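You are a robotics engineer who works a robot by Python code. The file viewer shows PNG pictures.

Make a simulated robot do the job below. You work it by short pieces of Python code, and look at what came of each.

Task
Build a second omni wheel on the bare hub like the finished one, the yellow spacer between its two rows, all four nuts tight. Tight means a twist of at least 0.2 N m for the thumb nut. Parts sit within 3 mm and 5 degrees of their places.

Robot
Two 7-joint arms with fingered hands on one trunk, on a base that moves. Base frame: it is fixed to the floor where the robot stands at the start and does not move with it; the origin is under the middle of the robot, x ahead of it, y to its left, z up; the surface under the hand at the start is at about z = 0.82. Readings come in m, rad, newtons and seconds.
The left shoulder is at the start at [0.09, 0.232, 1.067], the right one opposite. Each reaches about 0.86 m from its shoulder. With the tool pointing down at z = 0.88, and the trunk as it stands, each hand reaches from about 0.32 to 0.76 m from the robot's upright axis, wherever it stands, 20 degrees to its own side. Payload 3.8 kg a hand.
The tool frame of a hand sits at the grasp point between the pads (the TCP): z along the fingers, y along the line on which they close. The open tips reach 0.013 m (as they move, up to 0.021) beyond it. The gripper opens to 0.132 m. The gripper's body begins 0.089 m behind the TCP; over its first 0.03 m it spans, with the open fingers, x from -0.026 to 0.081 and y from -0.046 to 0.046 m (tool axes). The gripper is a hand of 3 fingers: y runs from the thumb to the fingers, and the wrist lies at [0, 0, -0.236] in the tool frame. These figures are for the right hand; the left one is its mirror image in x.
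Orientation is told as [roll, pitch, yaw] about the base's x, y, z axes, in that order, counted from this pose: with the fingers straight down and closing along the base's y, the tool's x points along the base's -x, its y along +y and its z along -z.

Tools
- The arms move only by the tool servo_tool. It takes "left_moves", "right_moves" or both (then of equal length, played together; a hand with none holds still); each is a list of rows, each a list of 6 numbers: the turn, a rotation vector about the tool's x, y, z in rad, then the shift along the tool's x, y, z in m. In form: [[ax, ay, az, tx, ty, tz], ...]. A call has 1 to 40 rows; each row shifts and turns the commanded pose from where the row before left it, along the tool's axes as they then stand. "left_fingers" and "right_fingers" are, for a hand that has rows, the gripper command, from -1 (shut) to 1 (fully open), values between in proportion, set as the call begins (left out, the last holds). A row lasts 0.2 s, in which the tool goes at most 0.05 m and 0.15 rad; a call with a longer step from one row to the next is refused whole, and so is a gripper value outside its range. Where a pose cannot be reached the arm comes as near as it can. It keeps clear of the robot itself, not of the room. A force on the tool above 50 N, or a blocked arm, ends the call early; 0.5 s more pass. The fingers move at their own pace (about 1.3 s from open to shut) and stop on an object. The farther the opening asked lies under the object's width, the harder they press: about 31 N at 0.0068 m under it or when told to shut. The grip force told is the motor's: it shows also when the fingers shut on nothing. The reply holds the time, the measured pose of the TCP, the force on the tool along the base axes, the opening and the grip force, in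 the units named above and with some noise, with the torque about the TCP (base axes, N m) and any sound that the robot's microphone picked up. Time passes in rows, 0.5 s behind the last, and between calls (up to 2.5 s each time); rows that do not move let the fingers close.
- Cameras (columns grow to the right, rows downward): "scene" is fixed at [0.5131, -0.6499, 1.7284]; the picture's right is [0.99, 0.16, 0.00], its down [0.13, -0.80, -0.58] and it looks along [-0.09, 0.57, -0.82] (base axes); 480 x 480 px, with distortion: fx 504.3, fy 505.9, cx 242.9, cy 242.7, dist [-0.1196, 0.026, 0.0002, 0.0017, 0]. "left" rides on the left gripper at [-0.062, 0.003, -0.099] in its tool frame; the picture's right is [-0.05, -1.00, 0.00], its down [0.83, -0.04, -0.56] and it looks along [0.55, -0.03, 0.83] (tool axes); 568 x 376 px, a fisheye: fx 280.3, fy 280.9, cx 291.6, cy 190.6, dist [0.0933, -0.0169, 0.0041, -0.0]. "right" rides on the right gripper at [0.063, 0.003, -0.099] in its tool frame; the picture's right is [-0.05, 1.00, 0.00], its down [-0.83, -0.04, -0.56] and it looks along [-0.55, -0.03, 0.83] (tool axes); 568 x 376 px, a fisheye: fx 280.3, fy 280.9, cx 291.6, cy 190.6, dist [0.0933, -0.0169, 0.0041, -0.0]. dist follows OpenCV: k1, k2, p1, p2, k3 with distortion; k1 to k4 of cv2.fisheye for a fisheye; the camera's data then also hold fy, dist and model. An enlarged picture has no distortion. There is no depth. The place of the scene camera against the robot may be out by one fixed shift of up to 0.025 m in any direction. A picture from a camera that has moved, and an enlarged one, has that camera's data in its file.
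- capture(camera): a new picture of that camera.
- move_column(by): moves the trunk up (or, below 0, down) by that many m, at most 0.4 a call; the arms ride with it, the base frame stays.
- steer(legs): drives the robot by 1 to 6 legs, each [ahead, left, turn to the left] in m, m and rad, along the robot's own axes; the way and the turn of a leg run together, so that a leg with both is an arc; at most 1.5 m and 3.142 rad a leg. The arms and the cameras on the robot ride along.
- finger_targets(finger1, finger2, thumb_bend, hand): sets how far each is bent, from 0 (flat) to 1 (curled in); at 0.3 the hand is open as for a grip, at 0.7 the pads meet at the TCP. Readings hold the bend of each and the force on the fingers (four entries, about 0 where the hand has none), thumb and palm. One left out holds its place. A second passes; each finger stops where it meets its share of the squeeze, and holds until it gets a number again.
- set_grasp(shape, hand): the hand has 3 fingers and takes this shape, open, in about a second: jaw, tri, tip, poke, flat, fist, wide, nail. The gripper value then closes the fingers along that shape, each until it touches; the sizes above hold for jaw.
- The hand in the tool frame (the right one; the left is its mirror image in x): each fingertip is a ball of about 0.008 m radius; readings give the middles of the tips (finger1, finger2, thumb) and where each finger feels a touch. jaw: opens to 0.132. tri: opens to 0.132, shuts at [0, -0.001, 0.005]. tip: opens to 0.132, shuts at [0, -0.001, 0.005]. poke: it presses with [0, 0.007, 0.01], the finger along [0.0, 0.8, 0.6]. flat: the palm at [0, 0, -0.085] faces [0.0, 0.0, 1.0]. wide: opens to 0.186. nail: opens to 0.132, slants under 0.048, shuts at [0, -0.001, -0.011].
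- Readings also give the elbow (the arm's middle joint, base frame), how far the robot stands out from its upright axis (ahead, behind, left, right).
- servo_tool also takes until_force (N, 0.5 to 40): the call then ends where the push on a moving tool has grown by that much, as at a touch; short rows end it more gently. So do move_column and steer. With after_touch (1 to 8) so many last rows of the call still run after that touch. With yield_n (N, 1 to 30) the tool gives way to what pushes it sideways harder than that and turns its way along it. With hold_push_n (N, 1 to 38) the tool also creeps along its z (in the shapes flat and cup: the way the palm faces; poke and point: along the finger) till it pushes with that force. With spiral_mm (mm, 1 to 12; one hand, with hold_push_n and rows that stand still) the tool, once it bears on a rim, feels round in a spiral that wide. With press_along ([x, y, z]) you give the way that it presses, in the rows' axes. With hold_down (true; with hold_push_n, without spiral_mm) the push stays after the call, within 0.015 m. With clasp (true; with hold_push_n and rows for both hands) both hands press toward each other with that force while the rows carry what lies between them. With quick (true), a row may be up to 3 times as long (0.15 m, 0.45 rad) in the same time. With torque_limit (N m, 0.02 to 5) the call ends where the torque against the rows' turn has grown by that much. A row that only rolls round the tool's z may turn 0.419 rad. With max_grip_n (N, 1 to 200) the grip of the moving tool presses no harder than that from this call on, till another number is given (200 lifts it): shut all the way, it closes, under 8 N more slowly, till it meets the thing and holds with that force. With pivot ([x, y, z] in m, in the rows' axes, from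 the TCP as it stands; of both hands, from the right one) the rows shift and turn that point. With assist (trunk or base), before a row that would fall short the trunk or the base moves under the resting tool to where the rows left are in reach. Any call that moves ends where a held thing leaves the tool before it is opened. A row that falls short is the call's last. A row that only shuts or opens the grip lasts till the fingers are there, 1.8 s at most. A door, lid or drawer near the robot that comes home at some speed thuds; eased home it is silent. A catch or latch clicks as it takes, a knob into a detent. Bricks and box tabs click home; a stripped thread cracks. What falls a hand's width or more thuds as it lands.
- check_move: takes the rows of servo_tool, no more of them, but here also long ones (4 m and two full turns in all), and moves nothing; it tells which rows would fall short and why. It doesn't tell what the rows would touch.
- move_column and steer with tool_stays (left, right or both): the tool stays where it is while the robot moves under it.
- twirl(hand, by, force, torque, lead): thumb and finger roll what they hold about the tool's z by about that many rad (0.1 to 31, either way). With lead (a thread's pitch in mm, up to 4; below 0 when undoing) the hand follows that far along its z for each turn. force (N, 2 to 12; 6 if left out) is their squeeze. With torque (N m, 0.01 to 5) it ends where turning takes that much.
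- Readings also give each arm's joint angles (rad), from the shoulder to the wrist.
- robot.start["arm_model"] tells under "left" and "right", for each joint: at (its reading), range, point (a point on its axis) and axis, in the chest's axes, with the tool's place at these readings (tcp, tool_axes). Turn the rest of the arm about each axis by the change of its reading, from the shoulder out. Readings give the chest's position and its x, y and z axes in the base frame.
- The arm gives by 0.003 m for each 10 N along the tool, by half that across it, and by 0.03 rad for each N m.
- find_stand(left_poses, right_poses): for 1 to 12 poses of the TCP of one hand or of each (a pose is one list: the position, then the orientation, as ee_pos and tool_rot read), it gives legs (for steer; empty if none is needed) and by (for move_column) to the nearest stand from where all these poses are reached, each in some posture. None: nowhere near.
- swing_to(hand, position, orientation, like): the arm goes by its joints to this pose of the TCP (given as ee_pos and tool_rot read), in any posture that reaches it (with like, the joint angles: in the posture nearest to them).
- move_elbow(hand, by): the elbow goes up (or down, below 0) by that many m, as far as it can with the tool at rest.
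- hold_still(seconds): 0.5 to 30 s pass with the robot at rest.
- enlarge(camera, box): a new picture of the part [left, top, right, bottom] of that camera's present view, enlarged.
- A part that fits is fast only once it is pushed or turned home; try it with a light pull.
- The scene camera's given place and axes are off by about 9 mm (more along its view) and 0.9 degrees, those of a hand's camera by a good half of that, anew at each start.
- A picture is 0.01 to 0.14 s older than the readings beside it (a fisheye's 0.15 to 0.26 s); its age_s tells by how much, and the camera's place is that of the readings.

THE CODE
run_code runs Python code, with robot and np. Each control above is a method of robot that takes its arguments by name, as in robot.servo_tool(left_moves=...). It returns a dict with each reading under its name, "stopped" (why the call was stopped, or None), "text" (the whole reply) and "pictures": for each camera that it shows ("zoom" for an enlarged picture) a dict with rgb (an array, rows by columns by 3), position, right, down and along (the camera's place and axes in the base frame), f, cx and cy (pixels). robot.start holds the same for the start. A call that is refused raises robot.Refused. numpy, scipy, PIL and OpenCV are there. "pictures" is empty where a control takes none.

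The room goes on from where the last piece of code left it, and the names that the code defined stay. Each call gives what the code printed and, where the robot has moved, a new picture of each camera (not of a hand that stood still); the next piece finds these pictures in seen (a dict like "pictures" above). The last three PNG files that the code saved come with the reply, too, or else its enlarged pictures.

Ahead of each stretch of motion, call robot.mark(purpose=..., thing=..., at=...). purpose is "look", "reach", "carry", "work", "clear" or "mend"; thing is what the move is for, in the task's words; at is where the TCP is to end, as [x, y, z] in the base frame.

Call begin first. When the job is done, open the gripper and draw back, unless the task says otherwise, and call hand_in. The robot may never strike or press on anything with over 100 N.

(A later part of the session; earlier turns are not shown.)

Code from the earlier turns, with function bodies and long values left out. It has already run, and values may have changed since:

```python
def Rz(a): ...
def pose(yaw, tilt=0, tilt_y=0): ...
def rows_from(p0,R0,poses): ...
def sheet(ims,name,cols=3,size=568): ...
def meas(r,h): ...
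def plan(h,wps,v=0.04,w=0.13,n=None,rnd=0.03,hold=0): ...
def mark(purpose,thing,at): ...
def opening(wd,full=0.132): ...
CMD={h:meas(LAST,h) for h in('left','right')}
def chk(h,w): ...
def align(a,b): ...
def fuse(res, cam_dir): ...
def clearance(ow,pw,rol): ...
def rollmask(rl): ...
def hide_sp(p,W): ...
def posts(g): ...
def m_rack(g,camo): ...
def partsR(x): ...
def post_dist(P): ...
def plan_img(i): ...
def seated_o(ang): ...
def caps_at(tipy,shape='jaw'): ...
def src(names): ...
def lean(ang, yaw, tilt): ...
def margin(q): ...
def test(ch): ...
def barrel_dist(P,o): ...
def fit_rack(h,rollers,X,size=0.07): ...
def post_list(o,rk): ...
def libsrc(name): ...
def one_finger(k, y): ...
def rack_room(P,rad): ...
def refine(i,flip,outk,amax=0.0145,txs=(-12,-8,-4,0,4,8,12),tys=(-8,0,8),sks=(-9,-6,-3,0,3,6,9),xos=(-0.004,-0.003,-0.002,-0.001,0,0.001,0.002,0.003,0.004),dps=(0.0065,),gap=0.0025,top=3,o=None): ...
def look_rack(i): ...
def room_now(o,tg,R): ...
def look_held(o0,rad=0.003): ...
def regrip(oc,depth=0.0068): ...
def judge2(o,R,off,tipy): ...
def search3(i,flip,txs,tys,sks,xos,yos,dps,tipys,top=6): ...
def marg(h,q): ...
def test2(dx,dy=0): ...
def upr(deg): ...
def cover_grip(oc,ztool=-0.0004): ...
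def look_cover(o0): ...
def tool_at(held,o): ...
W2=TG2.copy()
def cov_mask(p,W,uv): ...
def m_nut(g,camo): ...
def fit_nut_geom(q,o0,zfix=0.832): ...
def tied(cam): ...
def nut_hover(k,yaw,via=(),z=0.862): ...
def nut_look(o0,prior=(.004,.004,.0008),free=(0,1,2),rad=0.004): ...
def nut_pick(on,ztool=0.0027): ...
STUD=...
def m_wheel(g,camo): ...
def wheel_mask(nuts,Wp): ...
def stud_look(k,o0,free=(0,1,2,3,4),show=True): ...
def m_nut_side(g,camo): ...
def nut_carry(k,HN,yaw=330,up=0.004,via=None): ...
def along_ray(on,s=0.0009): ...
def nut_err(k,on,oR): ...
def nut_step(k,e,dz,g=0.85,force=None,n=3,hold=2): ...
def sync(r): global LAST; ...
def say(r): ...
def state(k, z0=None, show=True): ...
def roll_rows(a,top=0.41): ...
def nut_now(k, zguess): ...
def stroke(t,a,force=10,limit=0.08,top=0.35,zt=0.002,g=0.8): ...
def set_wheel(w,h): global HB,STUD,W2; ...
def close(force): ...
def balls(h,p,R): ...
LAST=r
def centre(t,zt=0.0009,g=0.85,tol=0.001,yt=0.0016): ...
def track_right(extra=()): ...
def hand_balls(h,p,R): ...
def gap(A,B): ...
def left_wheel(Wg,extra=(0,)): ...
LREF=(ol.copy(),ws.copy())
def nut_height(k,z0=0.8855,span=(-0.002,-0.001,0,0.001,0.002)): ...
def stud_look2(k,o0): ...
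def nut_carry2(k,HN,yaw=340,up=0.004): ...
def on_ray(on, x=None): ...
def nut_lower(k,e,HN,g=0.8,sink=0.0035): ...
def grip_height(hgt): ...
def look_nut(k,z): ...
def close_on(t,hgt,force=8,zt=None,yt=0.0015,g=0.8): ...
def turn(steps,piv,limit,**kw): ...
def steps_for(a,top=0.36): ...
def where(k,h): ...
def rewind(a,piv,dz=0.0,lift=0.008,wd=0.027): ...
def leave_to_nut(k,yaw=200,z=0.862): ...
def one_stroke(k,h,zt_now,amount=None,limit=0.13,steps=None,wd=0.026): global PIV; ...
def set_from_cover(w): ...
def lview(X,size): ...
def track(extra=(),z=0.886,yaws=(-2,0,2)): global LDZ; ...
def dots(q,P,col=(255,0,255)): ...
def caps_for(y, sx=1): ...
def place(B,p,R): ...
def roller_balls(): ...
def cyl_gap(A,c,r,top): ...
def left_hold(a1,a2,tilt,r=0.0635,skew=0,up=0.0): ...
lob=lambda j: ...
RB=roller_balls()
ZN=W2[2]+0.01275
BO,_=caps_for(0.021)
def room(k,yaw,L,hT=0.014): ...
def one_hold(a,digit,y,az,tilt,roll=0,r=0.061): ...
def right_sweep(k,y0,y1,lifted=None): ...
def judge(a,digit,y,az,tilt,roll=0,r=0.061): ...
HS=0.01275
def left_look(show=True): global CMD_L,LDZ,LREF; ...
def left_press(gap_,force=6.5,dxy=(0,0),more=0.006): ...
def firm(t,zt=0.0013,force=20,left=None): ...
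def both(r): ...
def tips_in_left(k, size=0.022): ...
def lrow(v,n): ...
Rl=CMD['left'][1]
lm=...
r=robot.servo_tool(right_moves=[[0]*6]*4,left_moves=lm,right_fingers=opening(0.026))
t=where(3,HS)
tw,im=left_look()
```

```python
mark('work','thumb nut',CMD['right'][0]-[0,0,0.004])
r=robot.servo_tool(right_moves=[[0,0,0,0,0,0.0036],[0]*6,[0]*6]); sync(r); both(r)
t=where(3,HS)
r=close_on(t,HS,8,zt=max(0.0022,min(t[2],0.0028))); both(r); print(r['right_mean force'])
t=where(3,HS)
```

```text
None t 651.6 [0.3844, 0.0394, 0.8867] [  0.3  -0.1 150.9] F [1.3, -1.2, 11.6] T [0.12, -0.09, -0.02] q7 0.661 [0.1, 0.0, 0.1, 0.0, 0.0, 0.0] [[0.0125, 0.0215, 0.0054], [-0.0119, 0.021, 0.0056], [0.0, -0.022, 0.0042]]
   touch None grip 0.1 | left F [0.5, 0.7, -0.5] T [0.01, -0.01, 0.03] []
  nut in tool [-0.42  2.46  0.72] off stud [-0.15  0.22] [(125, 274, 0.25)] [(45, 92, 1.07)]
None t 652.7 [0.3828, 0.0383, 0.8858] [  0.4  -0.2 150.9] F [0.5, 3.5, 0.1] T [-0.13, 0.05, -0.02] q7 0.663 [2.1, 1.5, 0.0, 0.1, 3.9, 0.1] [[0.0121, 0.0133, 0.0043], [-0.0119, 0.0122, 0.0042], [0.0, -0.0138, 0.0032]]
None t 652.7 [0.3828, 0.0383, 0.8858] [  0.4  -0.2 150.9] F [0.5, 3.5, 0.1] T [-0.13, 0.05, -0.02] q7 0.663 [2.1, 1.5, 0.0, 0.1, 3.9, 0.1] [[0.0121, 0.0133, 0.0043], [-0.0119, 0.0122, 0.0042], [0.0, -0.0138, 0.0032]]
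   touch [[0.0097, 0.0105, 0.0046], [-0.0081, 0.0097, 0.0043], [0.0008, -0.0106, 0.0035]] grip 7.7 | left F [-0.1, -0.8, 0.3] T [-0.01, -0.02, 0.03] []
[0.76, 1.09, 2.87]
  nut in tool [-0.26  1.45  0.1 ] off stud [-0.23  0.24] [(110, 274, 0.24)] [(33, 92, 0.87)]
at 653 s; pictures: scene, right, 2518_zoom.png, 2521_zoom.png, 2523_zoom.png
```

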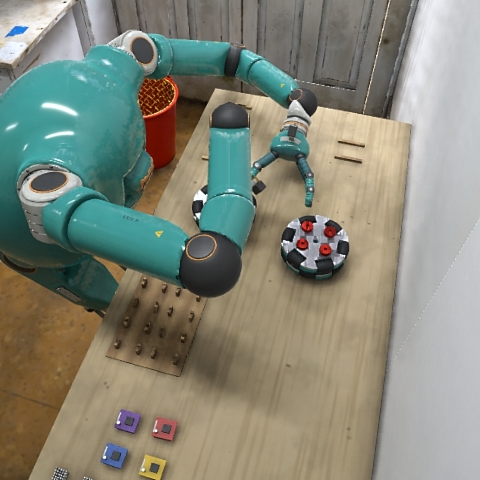

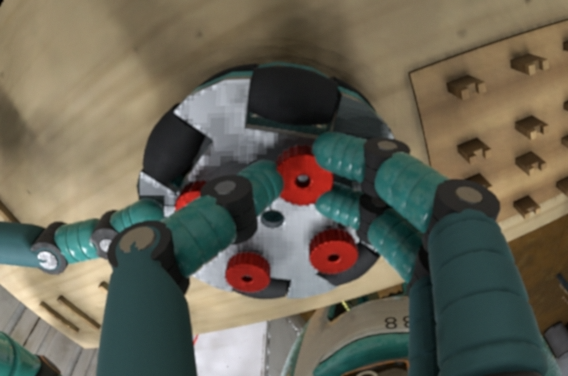

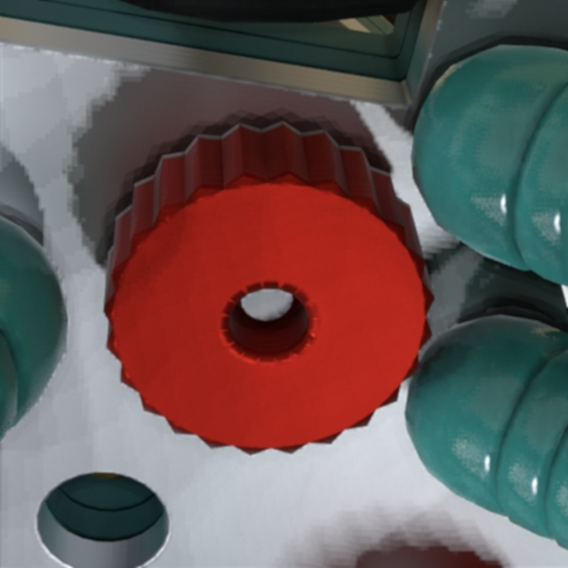

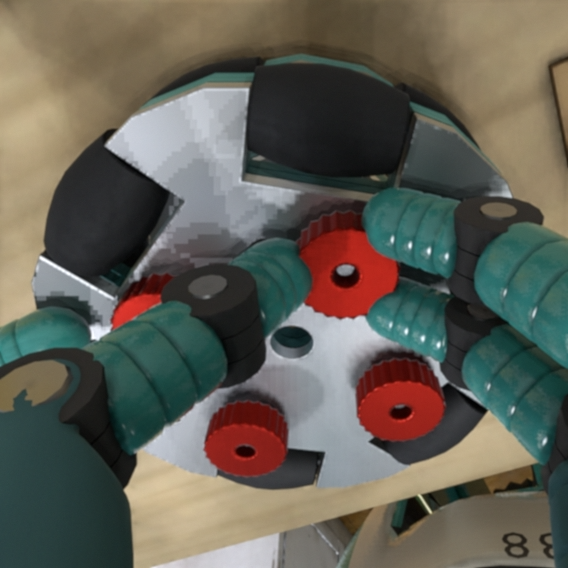

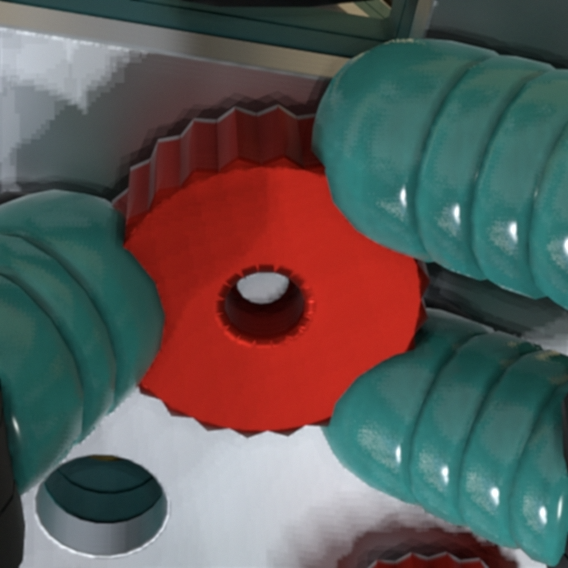

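```python
def left_down(dz,n=3,lat=0.2):
    v=np.array([lat*0.6*dz,lat*0.8*dz,-dz]); Rl=CMD['left'][1]
    mark('work','second omni wheel',CMD['left'][0]+v)
    w=np.array([0.45,0.33,0.22]) if n==3 else np.ones(n)/n
    r=robot.servo_tool(left_moves=[[0,0,0]+[float(x) for x in Rl.T@(v*s)] for s in w]+[[0]*6]*2); sync(r); CMD['left']=meas(r,'left'); both(r); return r
r=left_down(0.0052,lat=0.1)
t=where(3,HS); tw,im=left_look()
sheet([tips_in_left(3)],'a.png',1)
```

```text
None t 653.9 [0.3838, 0.0394, 0.8886] [  0.3  -0.1 150.7] F [1.1, 2.5, 2.8] T [-0.15, 0.1, -0.02] q7 0.663 [3.1, 2.3, 0.0, 0.1, 2.9, 0.0] [[0.0121, 0.0133, 0.0043], [-0.0119, 0.0122, 0.0042], [0.0, -0.0138, 0.0032]]
   touch [[0.0099, 0.0113, 0.0045], [-0.0088, 0.0103, 0.0056], [0.0011, -0.0096, 0.0022]] grip 7.9 | left F [1.7, 0.3, 4.4] T [0.23, 0.14, -0.05] []
  nut in tool [0.07 2.59 1.92] off stud [-0.23  0.18] [(106, 274, 0.28)] [(25, 92, 1.07)]
wheel seen off [-0.3 -1.9 -0.6] [ 0.21  0.17 -0.05] [(102, 274, 0.37)] | thumb r 62.3 angle 48.1 over cover 0.2
TCP over cover 14.65 [(104, 274, 0.27)]
at 654 s; pictures: scene, left, a.png
```

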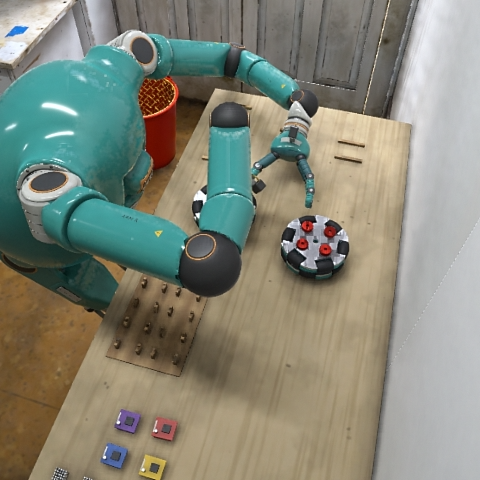

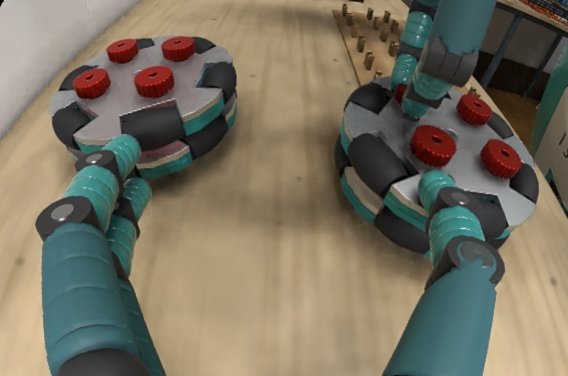

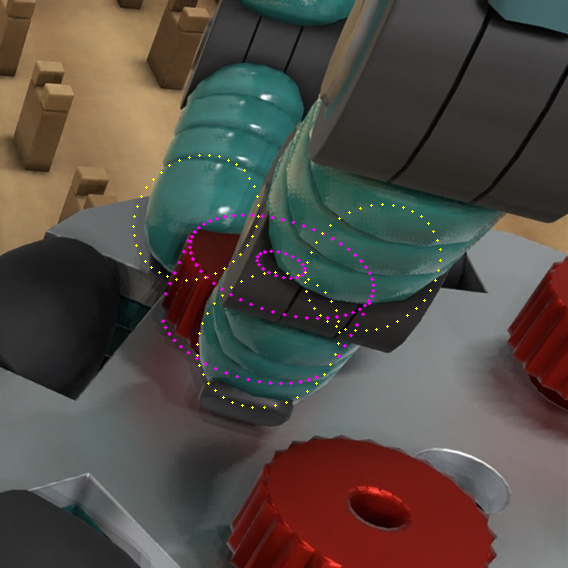

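```python
def twist(steps,t,limit,left=None,dz=0.0,pre=0,**kw):
    # roll about the nut's axis (t: the nut in the tool), row by row
    rows=[[0,0,0,0,0,float(dz)]]*(1 if (dz or pre) else 0)+[[0]*6]*max(0,pre-1); c=np.r_[t[:2],0]
    for a in steps:
        s=c-Rz(a)@c; rows.append([0,0,float(a),float(s[0]),float(s[1]),0])
    if left is not None: kw['left_moves']=lrow(left,len(rows))
    mark('work','thumb nut',CMD['right'][0]); y0=LAST['right_tool_rot'][2]
    r=robot.servo_tool(right_moves=rows,torque_limit=limit,**kw); sync(r); CMD['left']=meas(r,'left'); both(r)
    print('   turned',round((y0-r['right_tool_rot'][2]+np.pi)%(2*np.pi)-np.pi,3),'of',round(sum(steps),3)); return r
r=twist([0.06]*6,[0,0.002],0.30,left=[0,0,-0.0014],dz=0.0008)
track_right(); t=where(3,HS)
```

```text
None t 655.8 [0.3842, 0.0382, 0.8917] [  0.4   0.  130.3] F [0.0, -2.3, 22.7] T [0.0, 0.04, 0.1] q7 1.014 [0.0, 0.0, 0.0, 0.1, 0.0, 0.0] [[0.0126, 0.0113, 0.0029], [-0.0122, 0.0106, 0.0035], [0.0003, -0.009, 0.0008]]
   touch None grip 5.6 | left F [4.4, 3.5, 9.2] T [-0.13, 0.83, -0.34] []
   turned 0.357 of 0.36
wheel moved mm [-10.22 -18.25] deg -12.52 z 2.37 [0.36 0.3 ] [(117, 274, 0.26)]
  nut in tool [0.36 3.14 4.53] off stud [-0.03  0.27] [(120, 274, 0.26)] [(19, 92, 1.22)]
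at 656 s; pictures: scene, right, 2539_zoom.png, 2541_zoom.png, 2543_zoom.png
```

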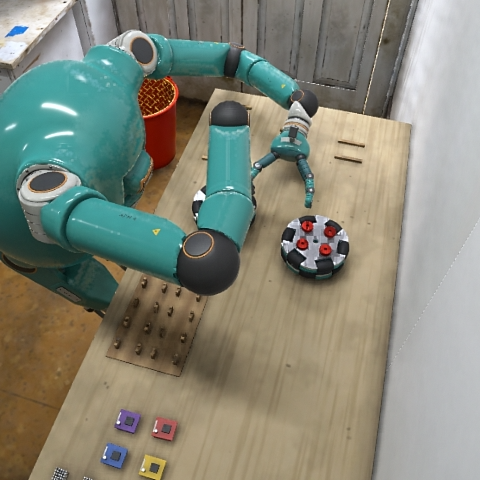

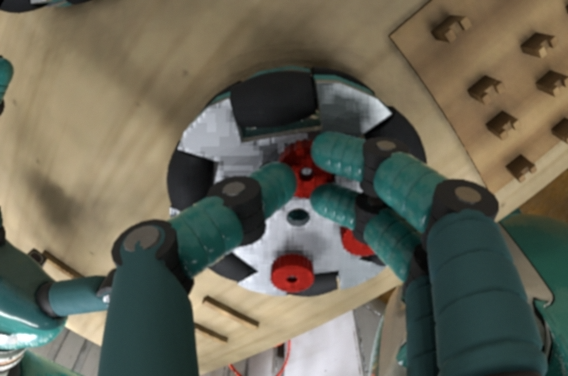

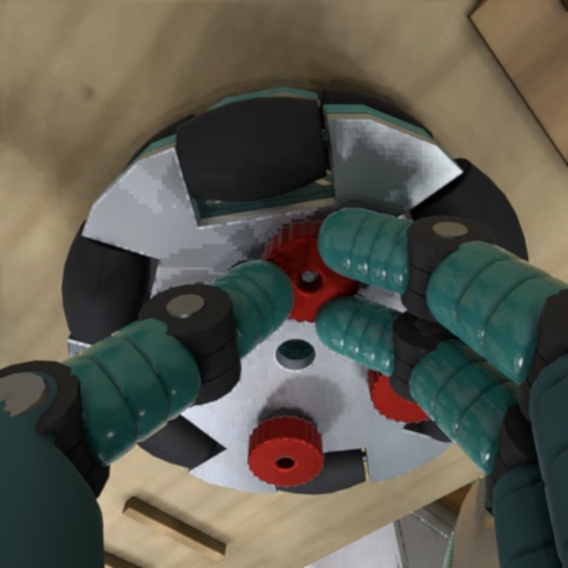

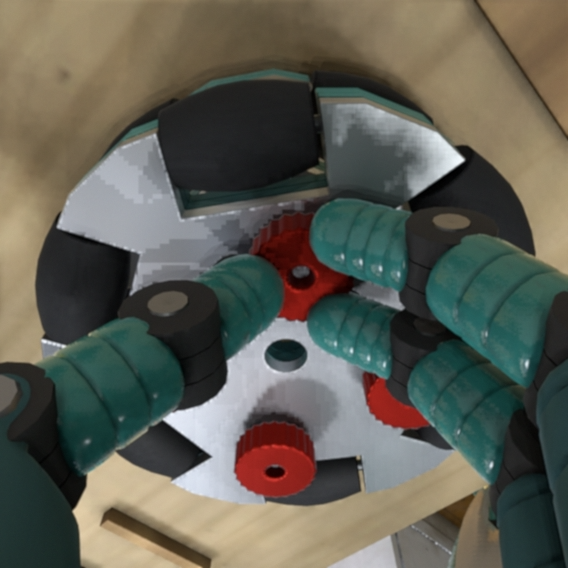

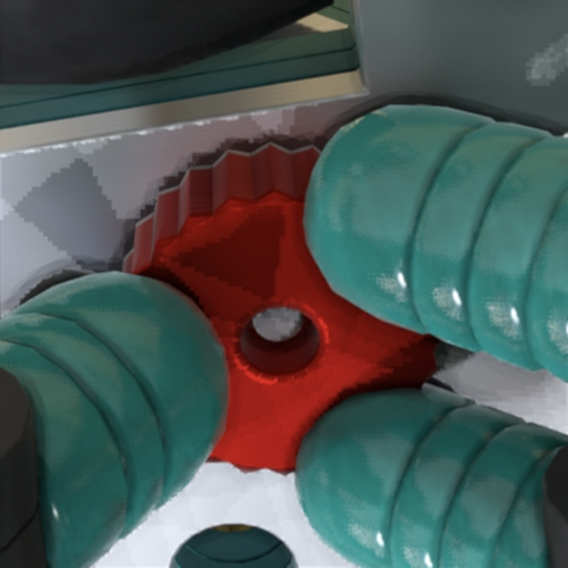

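```python
mark('mend','thumb nut',np.r_[CMD['right'][0][:2],0.8865])
r=robot.servo_tool(right_moves=[[0,0,0,0,0,-0.003],[0,0,0,0,0,0.0002],[0]*6,[0]*6],right_fingers=opening(0.026)); sync(r); CMD['left']=meas(r,'left'); both(r)
track_right(); t=where(3,HS); tw,im=left_look()
n,im2=nut_height(3,ZN,(-0.0005,0,0.0005))
sheet([im,im2],'a.png',2)
```

```text
None t 656.7 [0.3819, 0.0378, 0.8871] [  0.7  -0.1 130.2] F [0.2, 0.1, -0.4] T [-0.01, 0.0, 0.0] q7 1.018 [0.0, 0.0, 0.0, 0.0, 0.1, 0.0] [[0.012, 0.0216, 0.0049], [-0.0119, 0.0216, 0.0046], [0.0002, -0.0225, 0.0037]]
   touch None grip 0.0 | left F [1.4, 0.6, 4.5] T [0.32, 0.1, -0.1] []
wheel moved mm [-10.49 -16.59] deg -11.99 z -0.56 [-0.32 -0.22] [(105, 274, 0.33)]
  nut in tool [-0.02  0.11  2.78] off stud [-0.12  0.32] [(107, 274, 0.22)] [(36, 92, 1.37)]
wheel seen off [ 1.5 -0.4 -0.7] [ 0.02  0.16 -0.09] [(97, 274, 0.34)] | thumb r 63.4 angle 48.7 over cover 0.0
nut 3 top over cover 13.16 off stud [-0.24  0.  ] 24
at 657 s; pictures: scene, right, a.png
```

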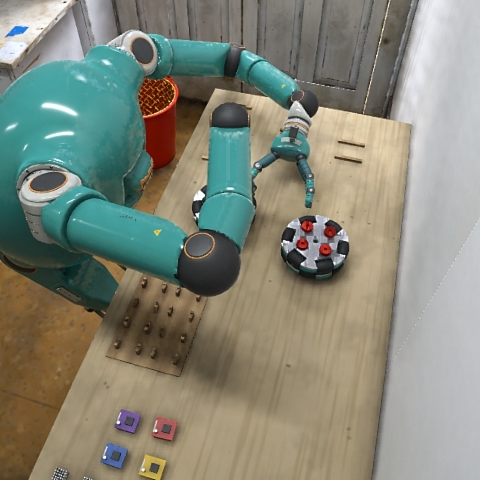

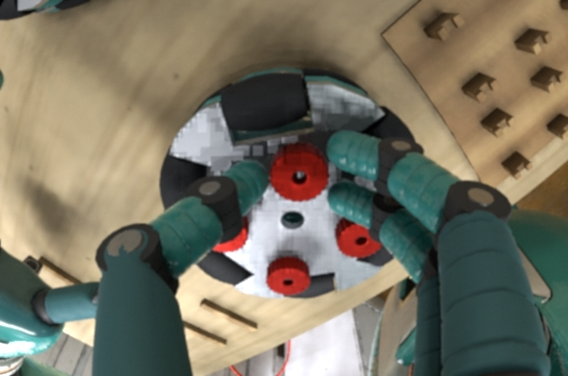

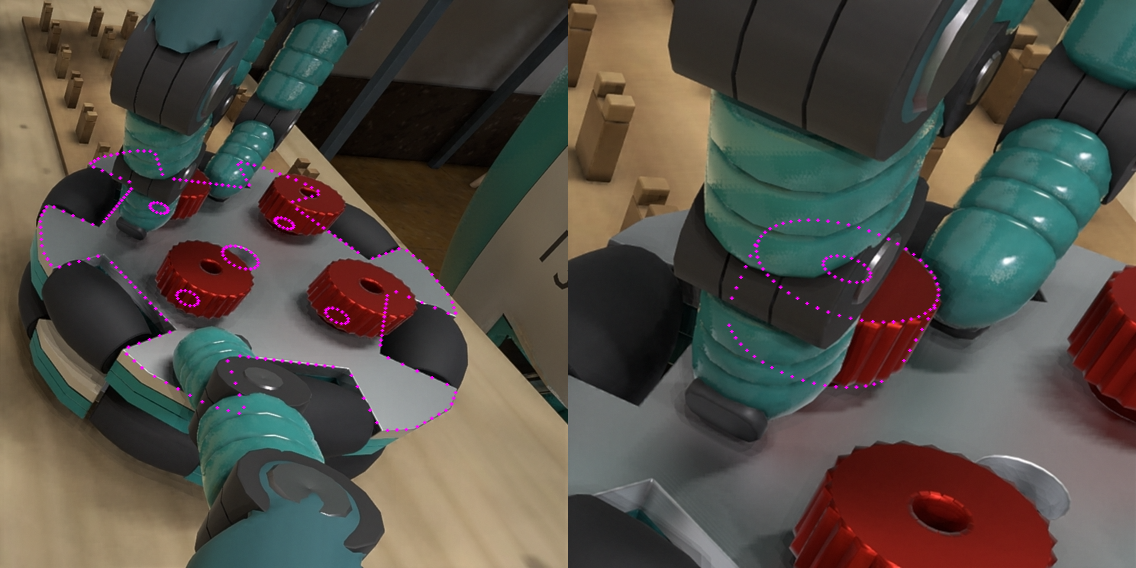

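```python
d=np.array(t)-[-0.0004,0.0016,0.0016]; d[:2]*=0.9
mark('work','thumb nut',CMD['right'][0]+CMD['right'][1]@d)
r=robot.servo_tool(right_moves=[[0,0,0]+[float(x) for x in d]]+[[0]*6]*4,right_fingers=opening(0.0125),max_grip_n=3); sync(r); CMD['left']=meas(r,'left'); both(r); print(r['right_mean force'])
t=where(3,HS)
```

```text
None t 658.2 [0.3843, 0.0382, 0.8869] [  0.6  -0.1 130.3] F [1.8, 2.1, 5.8] T [0.08, -0.07, 0.1] q7 1.014 [0.0, 0.0, 0.1, 0.0, 0.1, 0.0] [[0.0124, 0.0152, 0.0047], [-0.0122, 0.0127, 0.0046], [0.0006, -0.0155, 0.0039]]
   touch None grip 3.1 | left F [3.5, 3.7, 9.5] T [-0.15, 0.84, -0.29] []
[1.81, 0.37, 2.57]
  nut in tool [0.14 2.8  1.98] off stud [-0.06  0.38] [(106, 274, 0.25)] [(25, 92, 1.17)]
at 658 s; pictures: scene, right, 2559_zoom.png, 2561_zoom.png
```

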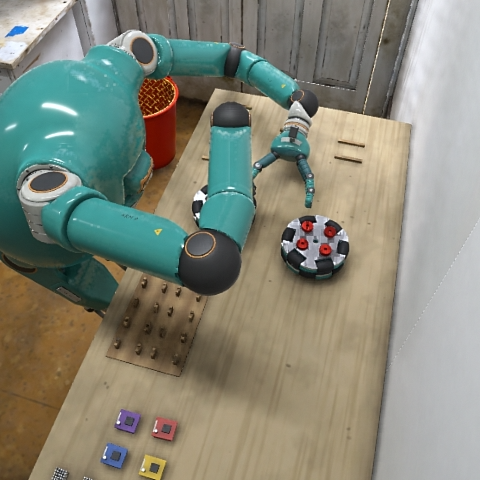

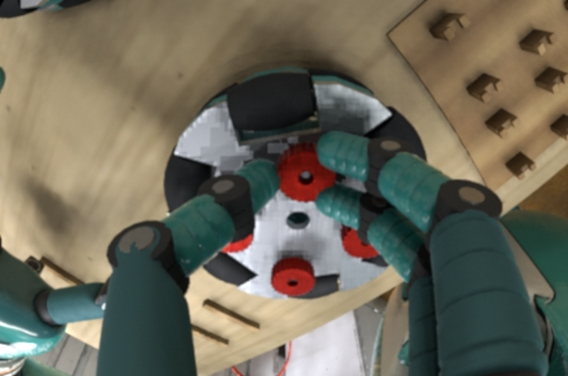

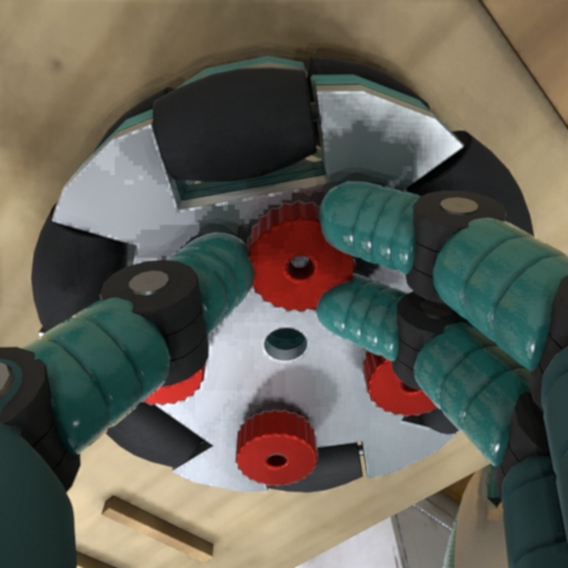

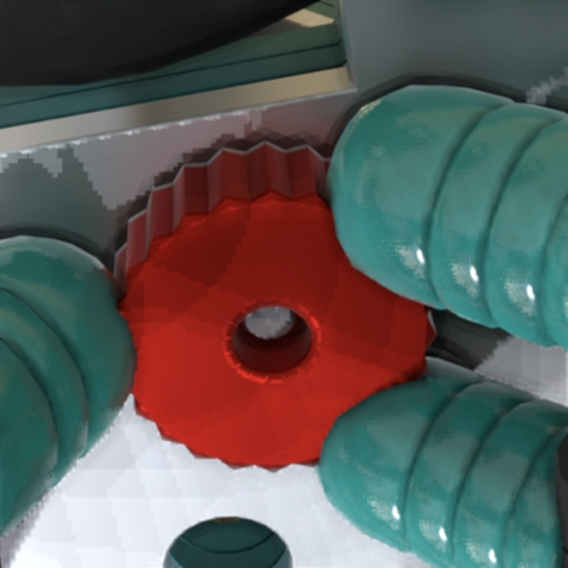

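```python
r=twist([-0.1,-0.15,-0.15,-0.1,0],[0,0.0022],0.35,pre=1,max_grip_n=8); print(r['right_mean force'] if 'right_mean force' in r else None)
t=where(3,HS)
```

```text
None t 659.9 [0.3834, 0.0396, 0.8915] [  0.3  -0.3 159.1] F [-2.1, -1.2, 23.0] T [0.12, 0.15, -0.13] q7 0.518 [0.1, 0.0, 0.0, 0.1, 0.0, 0.1] [[0.0127, 0.0129, 0.0041], [-0.0117, 0.0111, 0.0042], [-0.0006, -0.0084, 0.0006]]
   touch None grip 2.0 | left F [2.5, 3.8, 9.6] T [-0.18, 0.92, -0.34] []
   turned -0.503 of -0.5
None
  nut in tool [0.38 2.05 6.06] off stud [-0.14  0.14] [(89, 274, 0.28)] [(16, 92, 1.35)]
at 660 s; pictures: scene, right, 2565_zoom.png, 2567_zoom.png
```

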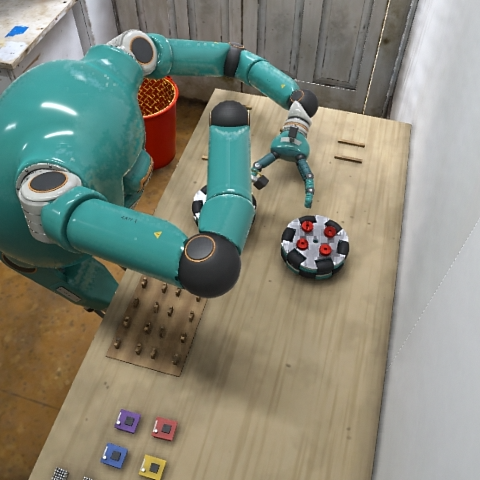

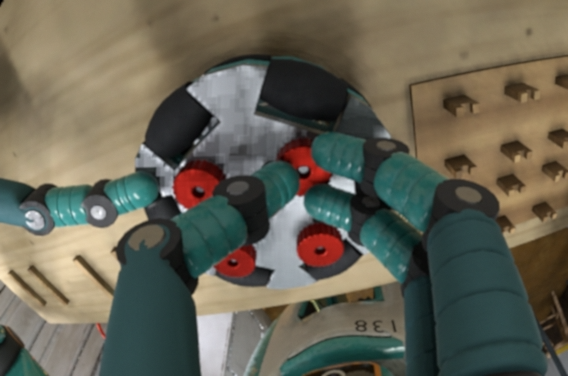

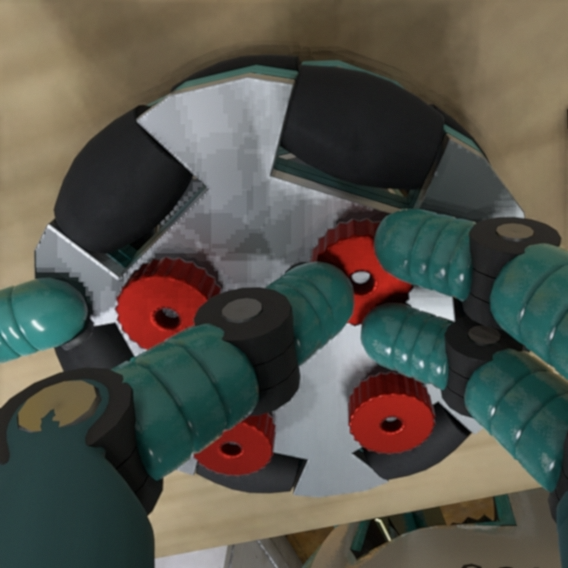

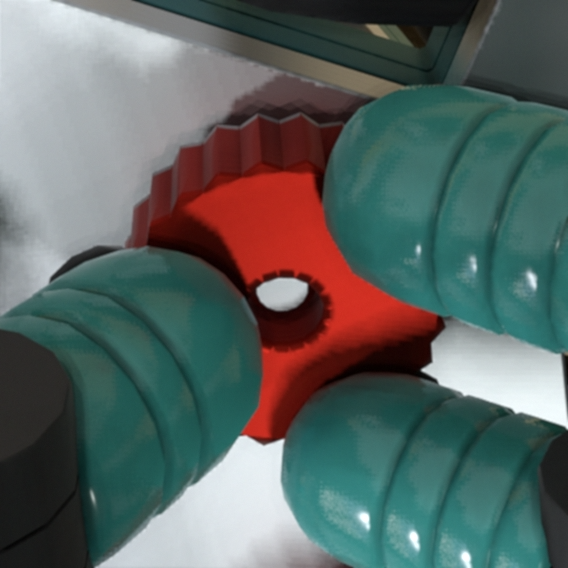

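```python
mark('mend','thumb nut',np.r_[CMD['right'][0][:2],0.8875])
Rl=CMD['left'][1]
lm=[[0,0,0]+[float(x) for x in Rl.T@np.array(v)] for v in ([0,0,0.005],[0,0,0.005],[0,0,0],[0,0,0],[0,0,0])]
r=robot.servo_tool(right_moves=[[0,0,0,0,0,-0.003],[0,0,0.05,0,0,0],[0,0,0,0,0,0.0012],[0]*6,[0]*6],left_moves=lm,right_fingers=opening(0.026)); sync(r); CMD['left']=meas(r,'left'); both(r)
track_right(); t=where(3,HS); tw,im=left_look(); print(r['right_shape'])
sheet([im],'a.png',1)
```

```text
None t 661.1 [0.3848, 0.0385, 0.8874] [  0.3  -0.3 156.2] F [-0.5, 0.2, 0.6] T [-0.04, 0.0, 0.01] q7 0.567 [0.0, 0.0, 0.0, 0.0, 0.1, 0.0] [[0.0129, 0.0211, 0.0046], [-0.0118, 0.0207, 0.005], [0.0004, -0.0218, 0.0033]]
   touch None grip 0.1 | left F [-0.6, -1.0, 0.4] T [0.01, 0.01, -0.01] []
wheel moved mm [ -9.59 -16.91] deg -11.87 z 0.41 [-0.08 -0.2 ] [(108, 274, 0.27)]
  nut in tool [-1.48  1.97  2.23] off stud [-0.21  0.21] [(115, 274, 0.21)] [(46, 92, 1.0)]
wheel seen off [-0.6  1.1 -0.5] [-0.08  0.08 -0.1 ] [(112, 274, 0.27)] | thumb r 61.1 angle 48.5 over cover 5.1
tip
at 661 s; pictures: scene, right, left, a.png
```

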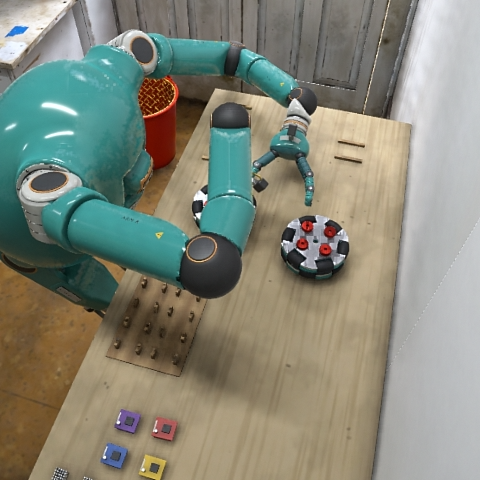

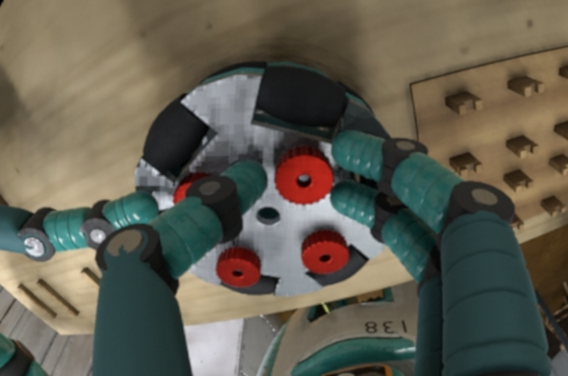

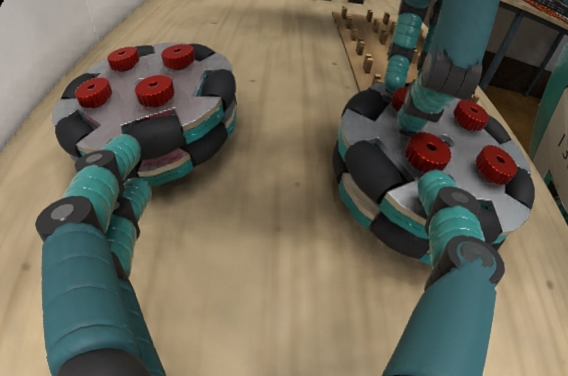

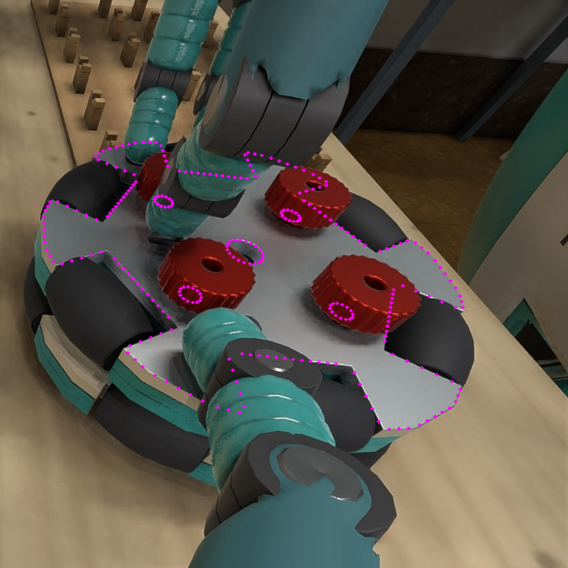

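```python
r=close_on(t,HS,8,zt=0.0025); both(r); print(r['right_mean force'])
t=where(3,HS)
```

```text
None t 662.2 [0.3831, 0.038, 0.8874] [  0.3  -0.3 156.2] F [0.5, 0.7, 0.2] T [-0.03, 0.0, 0.03] q7 0.571 [1.3, 1.7, 0.0, 0.0, 4.3, 0.1] [[0.0116, 0.0163, 0.0038], [-0.0125, 0.0174, 0.0048], [0.0006, -0.0185, 0.0038]]
None t 662.2 [0.3831, 0.038, 0.8874] [  0.3  -0.3 156.2] F [0.5, 0.7, 0.2] T [-0.03, 0.0, 0.03] q7 0.571 [1.3, 1.7, 0.0, 0.0, 4.3, 0.1] [[0.0116, 0.0163, 0.0038], [-0.0125, 0.0174, 0.0048], [0.0006, -0.0185, 0.0038]]
   touch [[0.0068, 0.0119, 0.0033], [-0.007, 0.0117, 0.0046], [0.0014, -0.0109, 0.0041]] grip 6.0 | left F [-0.5, -0.5, -0.7] T [-0.02, 0.03, 0.0] []
[0.22, 0.72, 0.24]
  nut in tool [-0.53  1.62  2.37] off stud [-0.26  0.14] [(104, 274, 0.23)] [(39, 92, 0.97)]
at 662 s; pictures: scene, right, 2581_zoom.png, 2583_zoom.png
```

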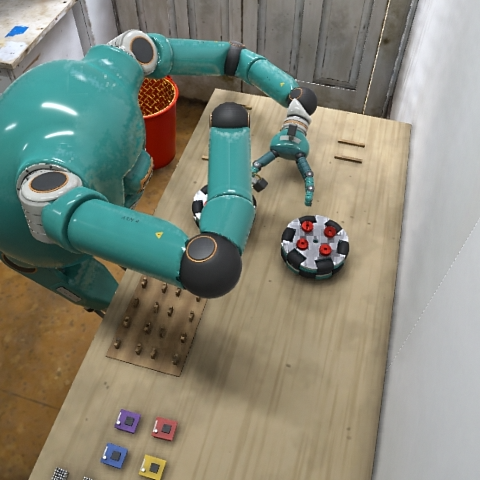

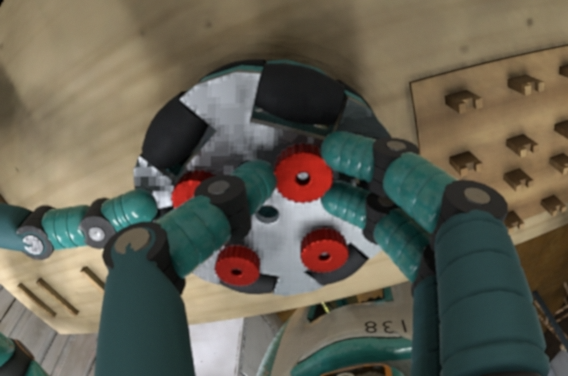

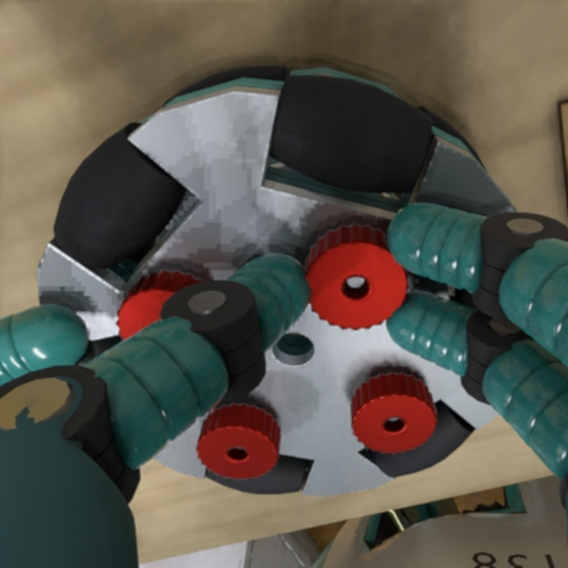

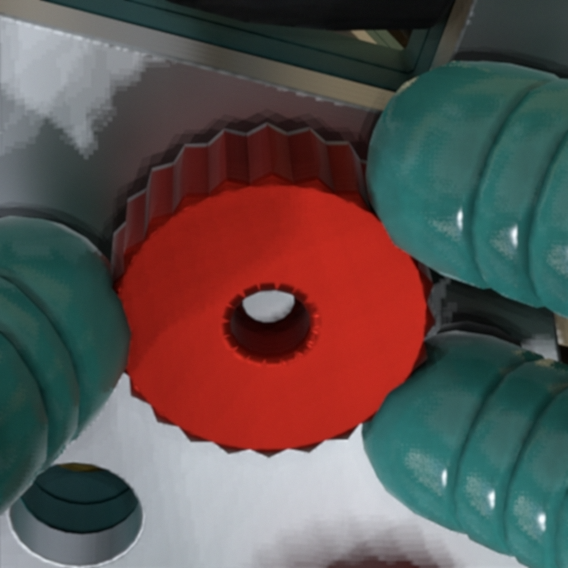

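```python
r=left_down(0.0078,lat=0.1)
t=where(3,HS); tw,im=left_look(); sheet([im],'a.png',1)
```

```text
None t 663.7 [0.3837, 0.0376, 0.8918] [  0.3  -0.2 156.2] F [-0.9, 0.0, 4.9] T [-0.04, 0.02, 0.0] q7 0.571 [0.4, 0.4, 0.0, 0.0, 0.4, 0.0] [[0.0124, 0.0121, 0.0027], [-0.0119, 0.0101, 0.0032], [-0.0003, -0.0092, 0.0014]]
   touch [[0.0073, 0.0106, 0.0114], [-0.0095, 0.0088, 0.0105], [0.0014, -0.01, 0.0102]] grip 7.8 | left F [0.5, 1.0, 3.0] T [0.2, 0.08, -0.06] []
  nut in tool [-0.03  2.36  7.14] off stud [-0.31  0.11] [(91, 274, 0.2)] [(17, 92, 1.33)]
wheel seen off [ 0.   0.7 -0.5] [ 0.03  0.06 -0.03] [(117, 274, 0.33)] | thumb r 63.4 angle 49.5 over cover 0.3
at 664 s; pictures: scene, right, left, a.png
```

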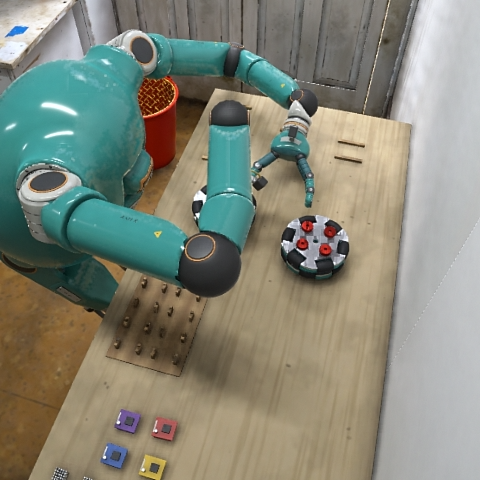

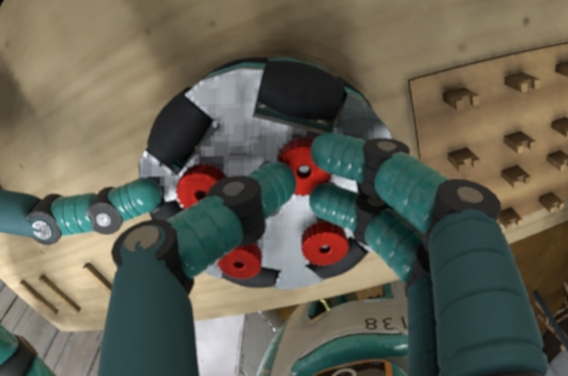

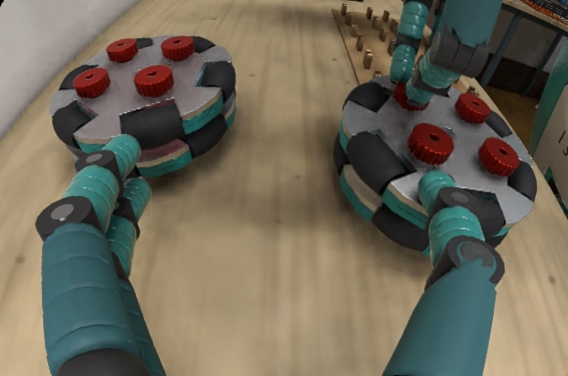

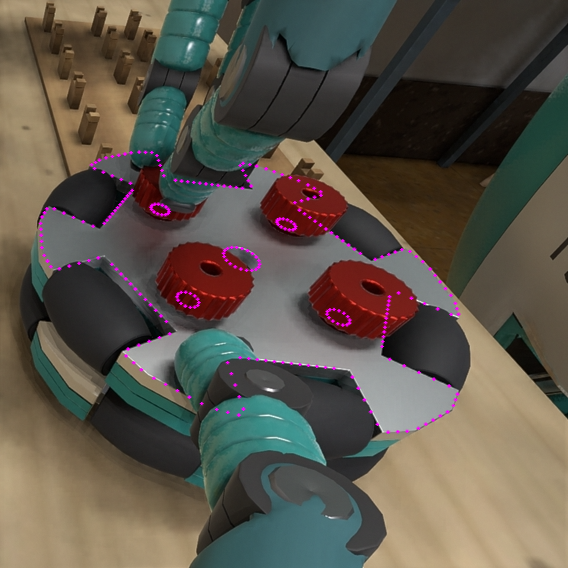

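```python
def nut_hold(k,y,az,tilt,roll=0):
    R=lean(az,az-180,tilt)@Rz(np.radians(roll)); P=np.r_[STUD[k][:2],ZN+0.0075]; return P-R@np.array([0,-y-0.0008,0.004]),R
def right_at(k,yaw,hT=0.0152,B=None):
    R=pose(yaw); return place(BO if B is None else B,np.r_[STUD[k][:2],W2[2]+hT]-R@[0,0.002,0],R)
FWc=np.array([0.567,-0.004])
for kh,ks in ((0,(3,2,1)),(1,(3,2,0))):
  for y in (0.04,0.05,0.0715):
    for az in (70,82,95):
        p,R=nut_hold(kh,y,az,71); B,tg=caps_for(y,-1); A=place(B,p,R); own=(tg[:,0]==2)&((tg[:,1]==0)|(tg[:,1]==9))
        g=[cyl_gap(A,W2,0.0704,W2[2]).min(),gap(A,RB),min(cyl_gap(A[~own] if j==kh else A,STUD[j],0.012,ZN).min() for j in range(4)),cyl_gap(A,FWc,0.073,0.8765).min()]
        print('on nut',kh,'y',y,'az',az,np.round(p,3),'cover,rollers,nuts,finished',np.round(np.array(g)*1000),chk('left',[(p+[0,0,0.01],R),(p,R)])[:22])
        if az==82:
            for k in ks: print('      stud',k,{yaw:round(gap(right_at(k,yaw),A)*1000) for yaw in range(40,360,20)})
```

```text
on nut 0 y 0.04 az 70 [0.433 0.074 0.894] cover,rollers,nuts,finished [12. 17.  5. 30.] every row is in reach
on nut 0 y 0.04 az 82 [0.434 0.082 0.894] cover,rollers,nuts,finished [12. 16.  5. 40.] every row is in reach
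      stud 3 {40: 4, 60: 17, 80: 26, 100: 28, 120: 17, 140: 6, 160: -1, 180: 0, 200: 6, 220: 17, 240: 27, 260: 24, 280: 17, 300: 4, 320: -6, 340: -6}
      stud 2 {40: 45, 60: 40, 80: 29, 100: 19, 120: 14, 140: 15, 160: 22, 180: 33, 200: 47, 220: 40, 240: 28, 260: 16, 280: 9, 300: 12, 320: 9, 340: 13}
      stud 1 {40: 9, 60: 0, 80: -5, 100: -11, 120: -8, 140: -10, 160: 0, 180: 11, 200: 8, 220: -4, 240: -11, 260: -15, 280: -11, 300: -15, 320: -11, 340: -10}
on nut 0 y 0.04 az 95 [0.433 0.091 0.894] cover,rollers,nuts,finished [12. 16.  5. 53.] every row is in reach
on nut 0 y 0.05 az 70 [0.442 0.07  0.894] cover,rollers,nuts,finished [12. 17.  4. 14.] every row is in reach
on nut 0 y 0.05 az 82 [0.444 0.081 0.894] cover,rollers,nuts,finished [12. 16.  4. 24.] every row is in reach
      stud 3 {40: 4, 60: 17, 80: 26, 100: 28, 120: 17, 140: 6, 160: -1, 180: 0, 200: 6, 220: 17, 240: 28, 260: 24, 280: 17, 300: 4, 320: -6, 340: -6}
      stud 2 {40: 44, 60: 41, 80: 29, 100: 19, 120: 14, 140: 16, 160: 25, 180: 36, 200: 47, 220: 40, 240: 28, 260: 17, 280: 9, 300: 12, 320: 9, 340: 12}
      stud 1 {40: 9, 60: 0, 80: -5, 100: -9, 120: -4, 140: -3, 160: 8, 180: 19, 200: 8, 220: -4, 240: -10, 260: -13, 280: -11, 300: -13, 320: -7, 340: -2}
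on nut 0 y 0.05 az 95 [0.443 0.092 0.894] cover,rollers,nuts,finished [12. 16.  4. 42.] every row is in reach
on nut 0 y 0.0715 az 70 [0.462 0.063 0.894] cover,rollers,nuts,finished [12. 16.  4. -4.] every row is in reach
on nut 0 y 0.0715 az 82 [0.465 0.078 0.894] cover,rollers,nuts,finished [12. 18.  4. -2.] every row is in reach
      stud 3 {40: 5, 60: 17, 80: 26, 100: 28, 120: 17, 140: 6, 160: -1, 180: 0, 200: 7, 220: 17, 240: 29, 260: 24, 280: 17, 300: 4, 320: -6, 340: -6}
      stud 2 {40: 45, 60: 41, 80: 30, 100: 20, 120: 15, 140: 16, 160: 24, 180: 35, 200: 47, 220: 41, 240: 28, 260: 17, 280: 10, 300: 12, 320: 10, 340: 12}
      stud 1 {40: 10, 60: 0, 80: -4, 100: -4, 120: 1, 140: 10, 160: 22, 180: 19, 200: 9, 220: -3, 240: -9, 260: -8, 280: -9, 300: -8, 320: -1, 340: 11}
on nut 0 y 0.0715 az 95 [0.465 0.094 0.894] cover,rollers,nuts,finished [12. 17.  4. 27.] every row is in reach
on nut 1 y 0.04 az 70 [0.386 0.084 0.894] cover,rollers,nuts,finished [ 0. -2.  5. 72.] every row is in reach
on nut 1 y 0.04 az 82 [0.387 0.092 0.894] cover,rollers,nuts,finished [ 0. -4.  5. 83.] every row is in reach
      stud 3 {40: 12, 60: 12, 80: 19, 100: 16, 120: 6, 140: 4, 160: 12, 180: 22, 200: 17, 220: 16, 240: 22, 260: 15, 280: 4, 300: 2, 320: 4, 340: 2}
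      stud 2 {40: 4, 60: 17, 80: 26, 100: 28, 120: 17, 140: 6, 160: -1, 180: 0, 200: 6, 220: 17, 240: 27, 260: 24, 280: 17, 300: 4, 320: -6, 340: -6}
      stud 0 {40: -4, 60: -10, 80: -20, 100: -14, 120: -11, 140: -7, 160: 4, 180: 13, 200: 4, 220: -7, 240: -15, 260: -18, 280: -15, 300: -17, 320: -8, 340: 0}
on nut 1 y 0.04 az 95 [0.386 0.101 0.894] cover,rollers,nuts,finished [ 0.  1.  5. 93.] every row is in reach
on nut 1 y 0.05 az 70 [0.395 0.08  0.894] cover,rollers,nuts,finished [ 2.  5.  4. 57.] every row is in reach
on nut 1 y 0.05 az 82 [0.397 0.091 0.894] cover,rollers,nuts,finished [ 7.  8.  4. 66.] every row is in reach
      stud 3 {40: 12, 60: 12, 80: 19, 100: 19, 120: 12, 140: 17, 160: 29, 180: 25, 200: 17, 220: 16, 240: 22, 260: 21, 280: 15, 300: 18, 320: 15, 340: 19}
      stud 2 {40: 4, 60: 17, 80: 26, 100: 28, 120: 17, 140: 6, 160: -1, 180: 0, 200: 6, 220: 17, 240: 28, 260: 24, 280: 17, 300: 4, 320: -6, 340: -6}
      stud 0 {40: -7, 60: -8, 80: -6, 100: -8, 120: -5, 140: 2, 160: 13, 180: 16, 200: 7, 220: 1, 240: -6, 260: -19, 280: -5, 300: -3, 320: 1, 340: 9}
on nut 1 y 0.05 az 95 [0.396 0.102 0.894] cover,rollers,nuts,finished [12. 14.  4. 79.] every row is in reach
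on nut 1 y 0.0715 az 70 [0.415 0.073 0.894] cover,rollers,nuts,finished [12. 16.  4. 17.] every row is in reach
on nut 1 y 0.0715 az 82 [0.418 0.088 0.894] cover,rollers,nuts,finished [12. 17.  4. 31.] every row is in reach
      stud 3 {40: 12, 60: 12, 80: 19, 100: 31, 120: 40, 140: 46, 160: 35, 180: 24, 200: 17, 220: 16, 240: 22, 260: 32, 280: 43, 300: 44, 320: 35, 340: 22}
      stud 2 {40: 5, 60: 17, 80: 26, 100: 28, 120: 17, 140: 6, 160: -1, 180: 0, 200: 7, 220: 17, 240: 29, 260: 24, 280: 17, 300: 4, 320: -6, 340: -6}
      stud 0 {40: -11, 60: -8, 80: -11, 100: -8, 120: 1, 140: 13, 160: 16, 180: 3, 200: -2, 220: -4, 240: -14, 260: -7, 280: 3, 300: 13, 320: 22, 340: 9}
on nut 1 y 0.0715 az 95 [0.418 0.104 0.894] cover,rollers,nuts,finished [12. 17.  4. 56.] every row is in reach
at 664 s; pictures: scene
```

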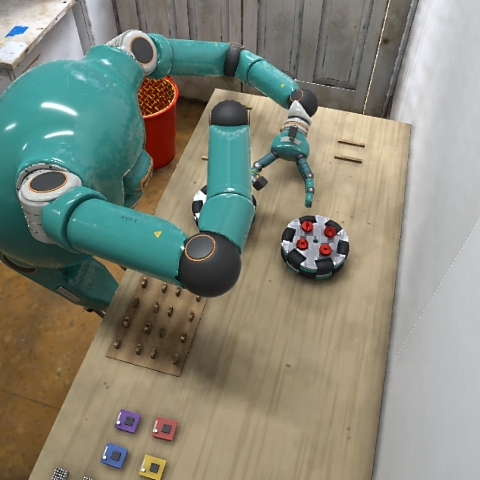

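```python
pH,RH=nut_hold(1,0.0715,82,71); p,R=CMD['left']; off=np.r_[(LREF[0]-W2)[:2],0]
hv=pH+off+[0,0,0.008]; mark('reach','second omni wheel',pH)
pl=plan('left',[(p+[0,0.002,0.02],R),(hv+[0.008,0.004,0.003],RH),(hv,RH)],n=8,rnd=0.012,hold=2)
Bl=caps_for(0.0715,-1)[0]
print([round(min(cyl_gap(place(Bl,*q_),STUD[j],0.012,ZN).min() for j in range(4))*1000) for q_ in pl])
rr=[[0,0,0,0,0,-0.002],[0]*6,[0,0,0,0,0,0.0015]]+[[0]*6]*(len(pl)-3)
r=robot.servo_tool(left_moves=rows_from(p,R,pl),right_moves=rr,right_fingers=opening(0.026)); sync(r); CMD['left']=meas(r,'left'); both(r)
track_right(); t=where(3,HS); tw,im=left_look(); print('thumb - nut 1',np.round((tw-np.r_[STUD[1][:2],ZN+0.0075])*1000,1))
sheet([im],'a.png',1)
```

```text
[13, 15, 15, 14, 14, 10, 9, 7, 7, 7]
None t 665.9 [0.3838, 0.038, 0.8894] [  0.3  -0.2 156.2] F [0.4, 0.4, -0.2] T [-0.04, 0.03, -0.03] q7 0.572 [0.0, 0.0, 0.1, 0.0, 0.1, 0.0] [[0.0113, 0.0214, 0.0052], [-0.0113, 0.0201, 0.005], [-0.0002, -0.0217, 0.0033]]
   touch None grip 0.1 | left F [0.8, -0.9, 0.0] T [0.02, 0.0, 0.03] []
wheel moved mm [ -9.37 -18.08] deg -11.92 z 1.05 [-0.13 -0.18] [(119, 274, 0.29)]
  nut in tool [-0.13  2.09  3.57] off stud [-0.25  0.25] [(122, 274, 0.25)] [(45, 92, 1.07)]
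wheel seen off [1.5 0.7 0.7] [-0.13  0.13 -0.08] [(122, 274, 0.17)] | thumb r 34.0 angle 124.8 over cover 17.8
thumb - nut 1 [-0.6 -0.7  5.5]
at 666 s; pictures: scene, right, left, a.png
```

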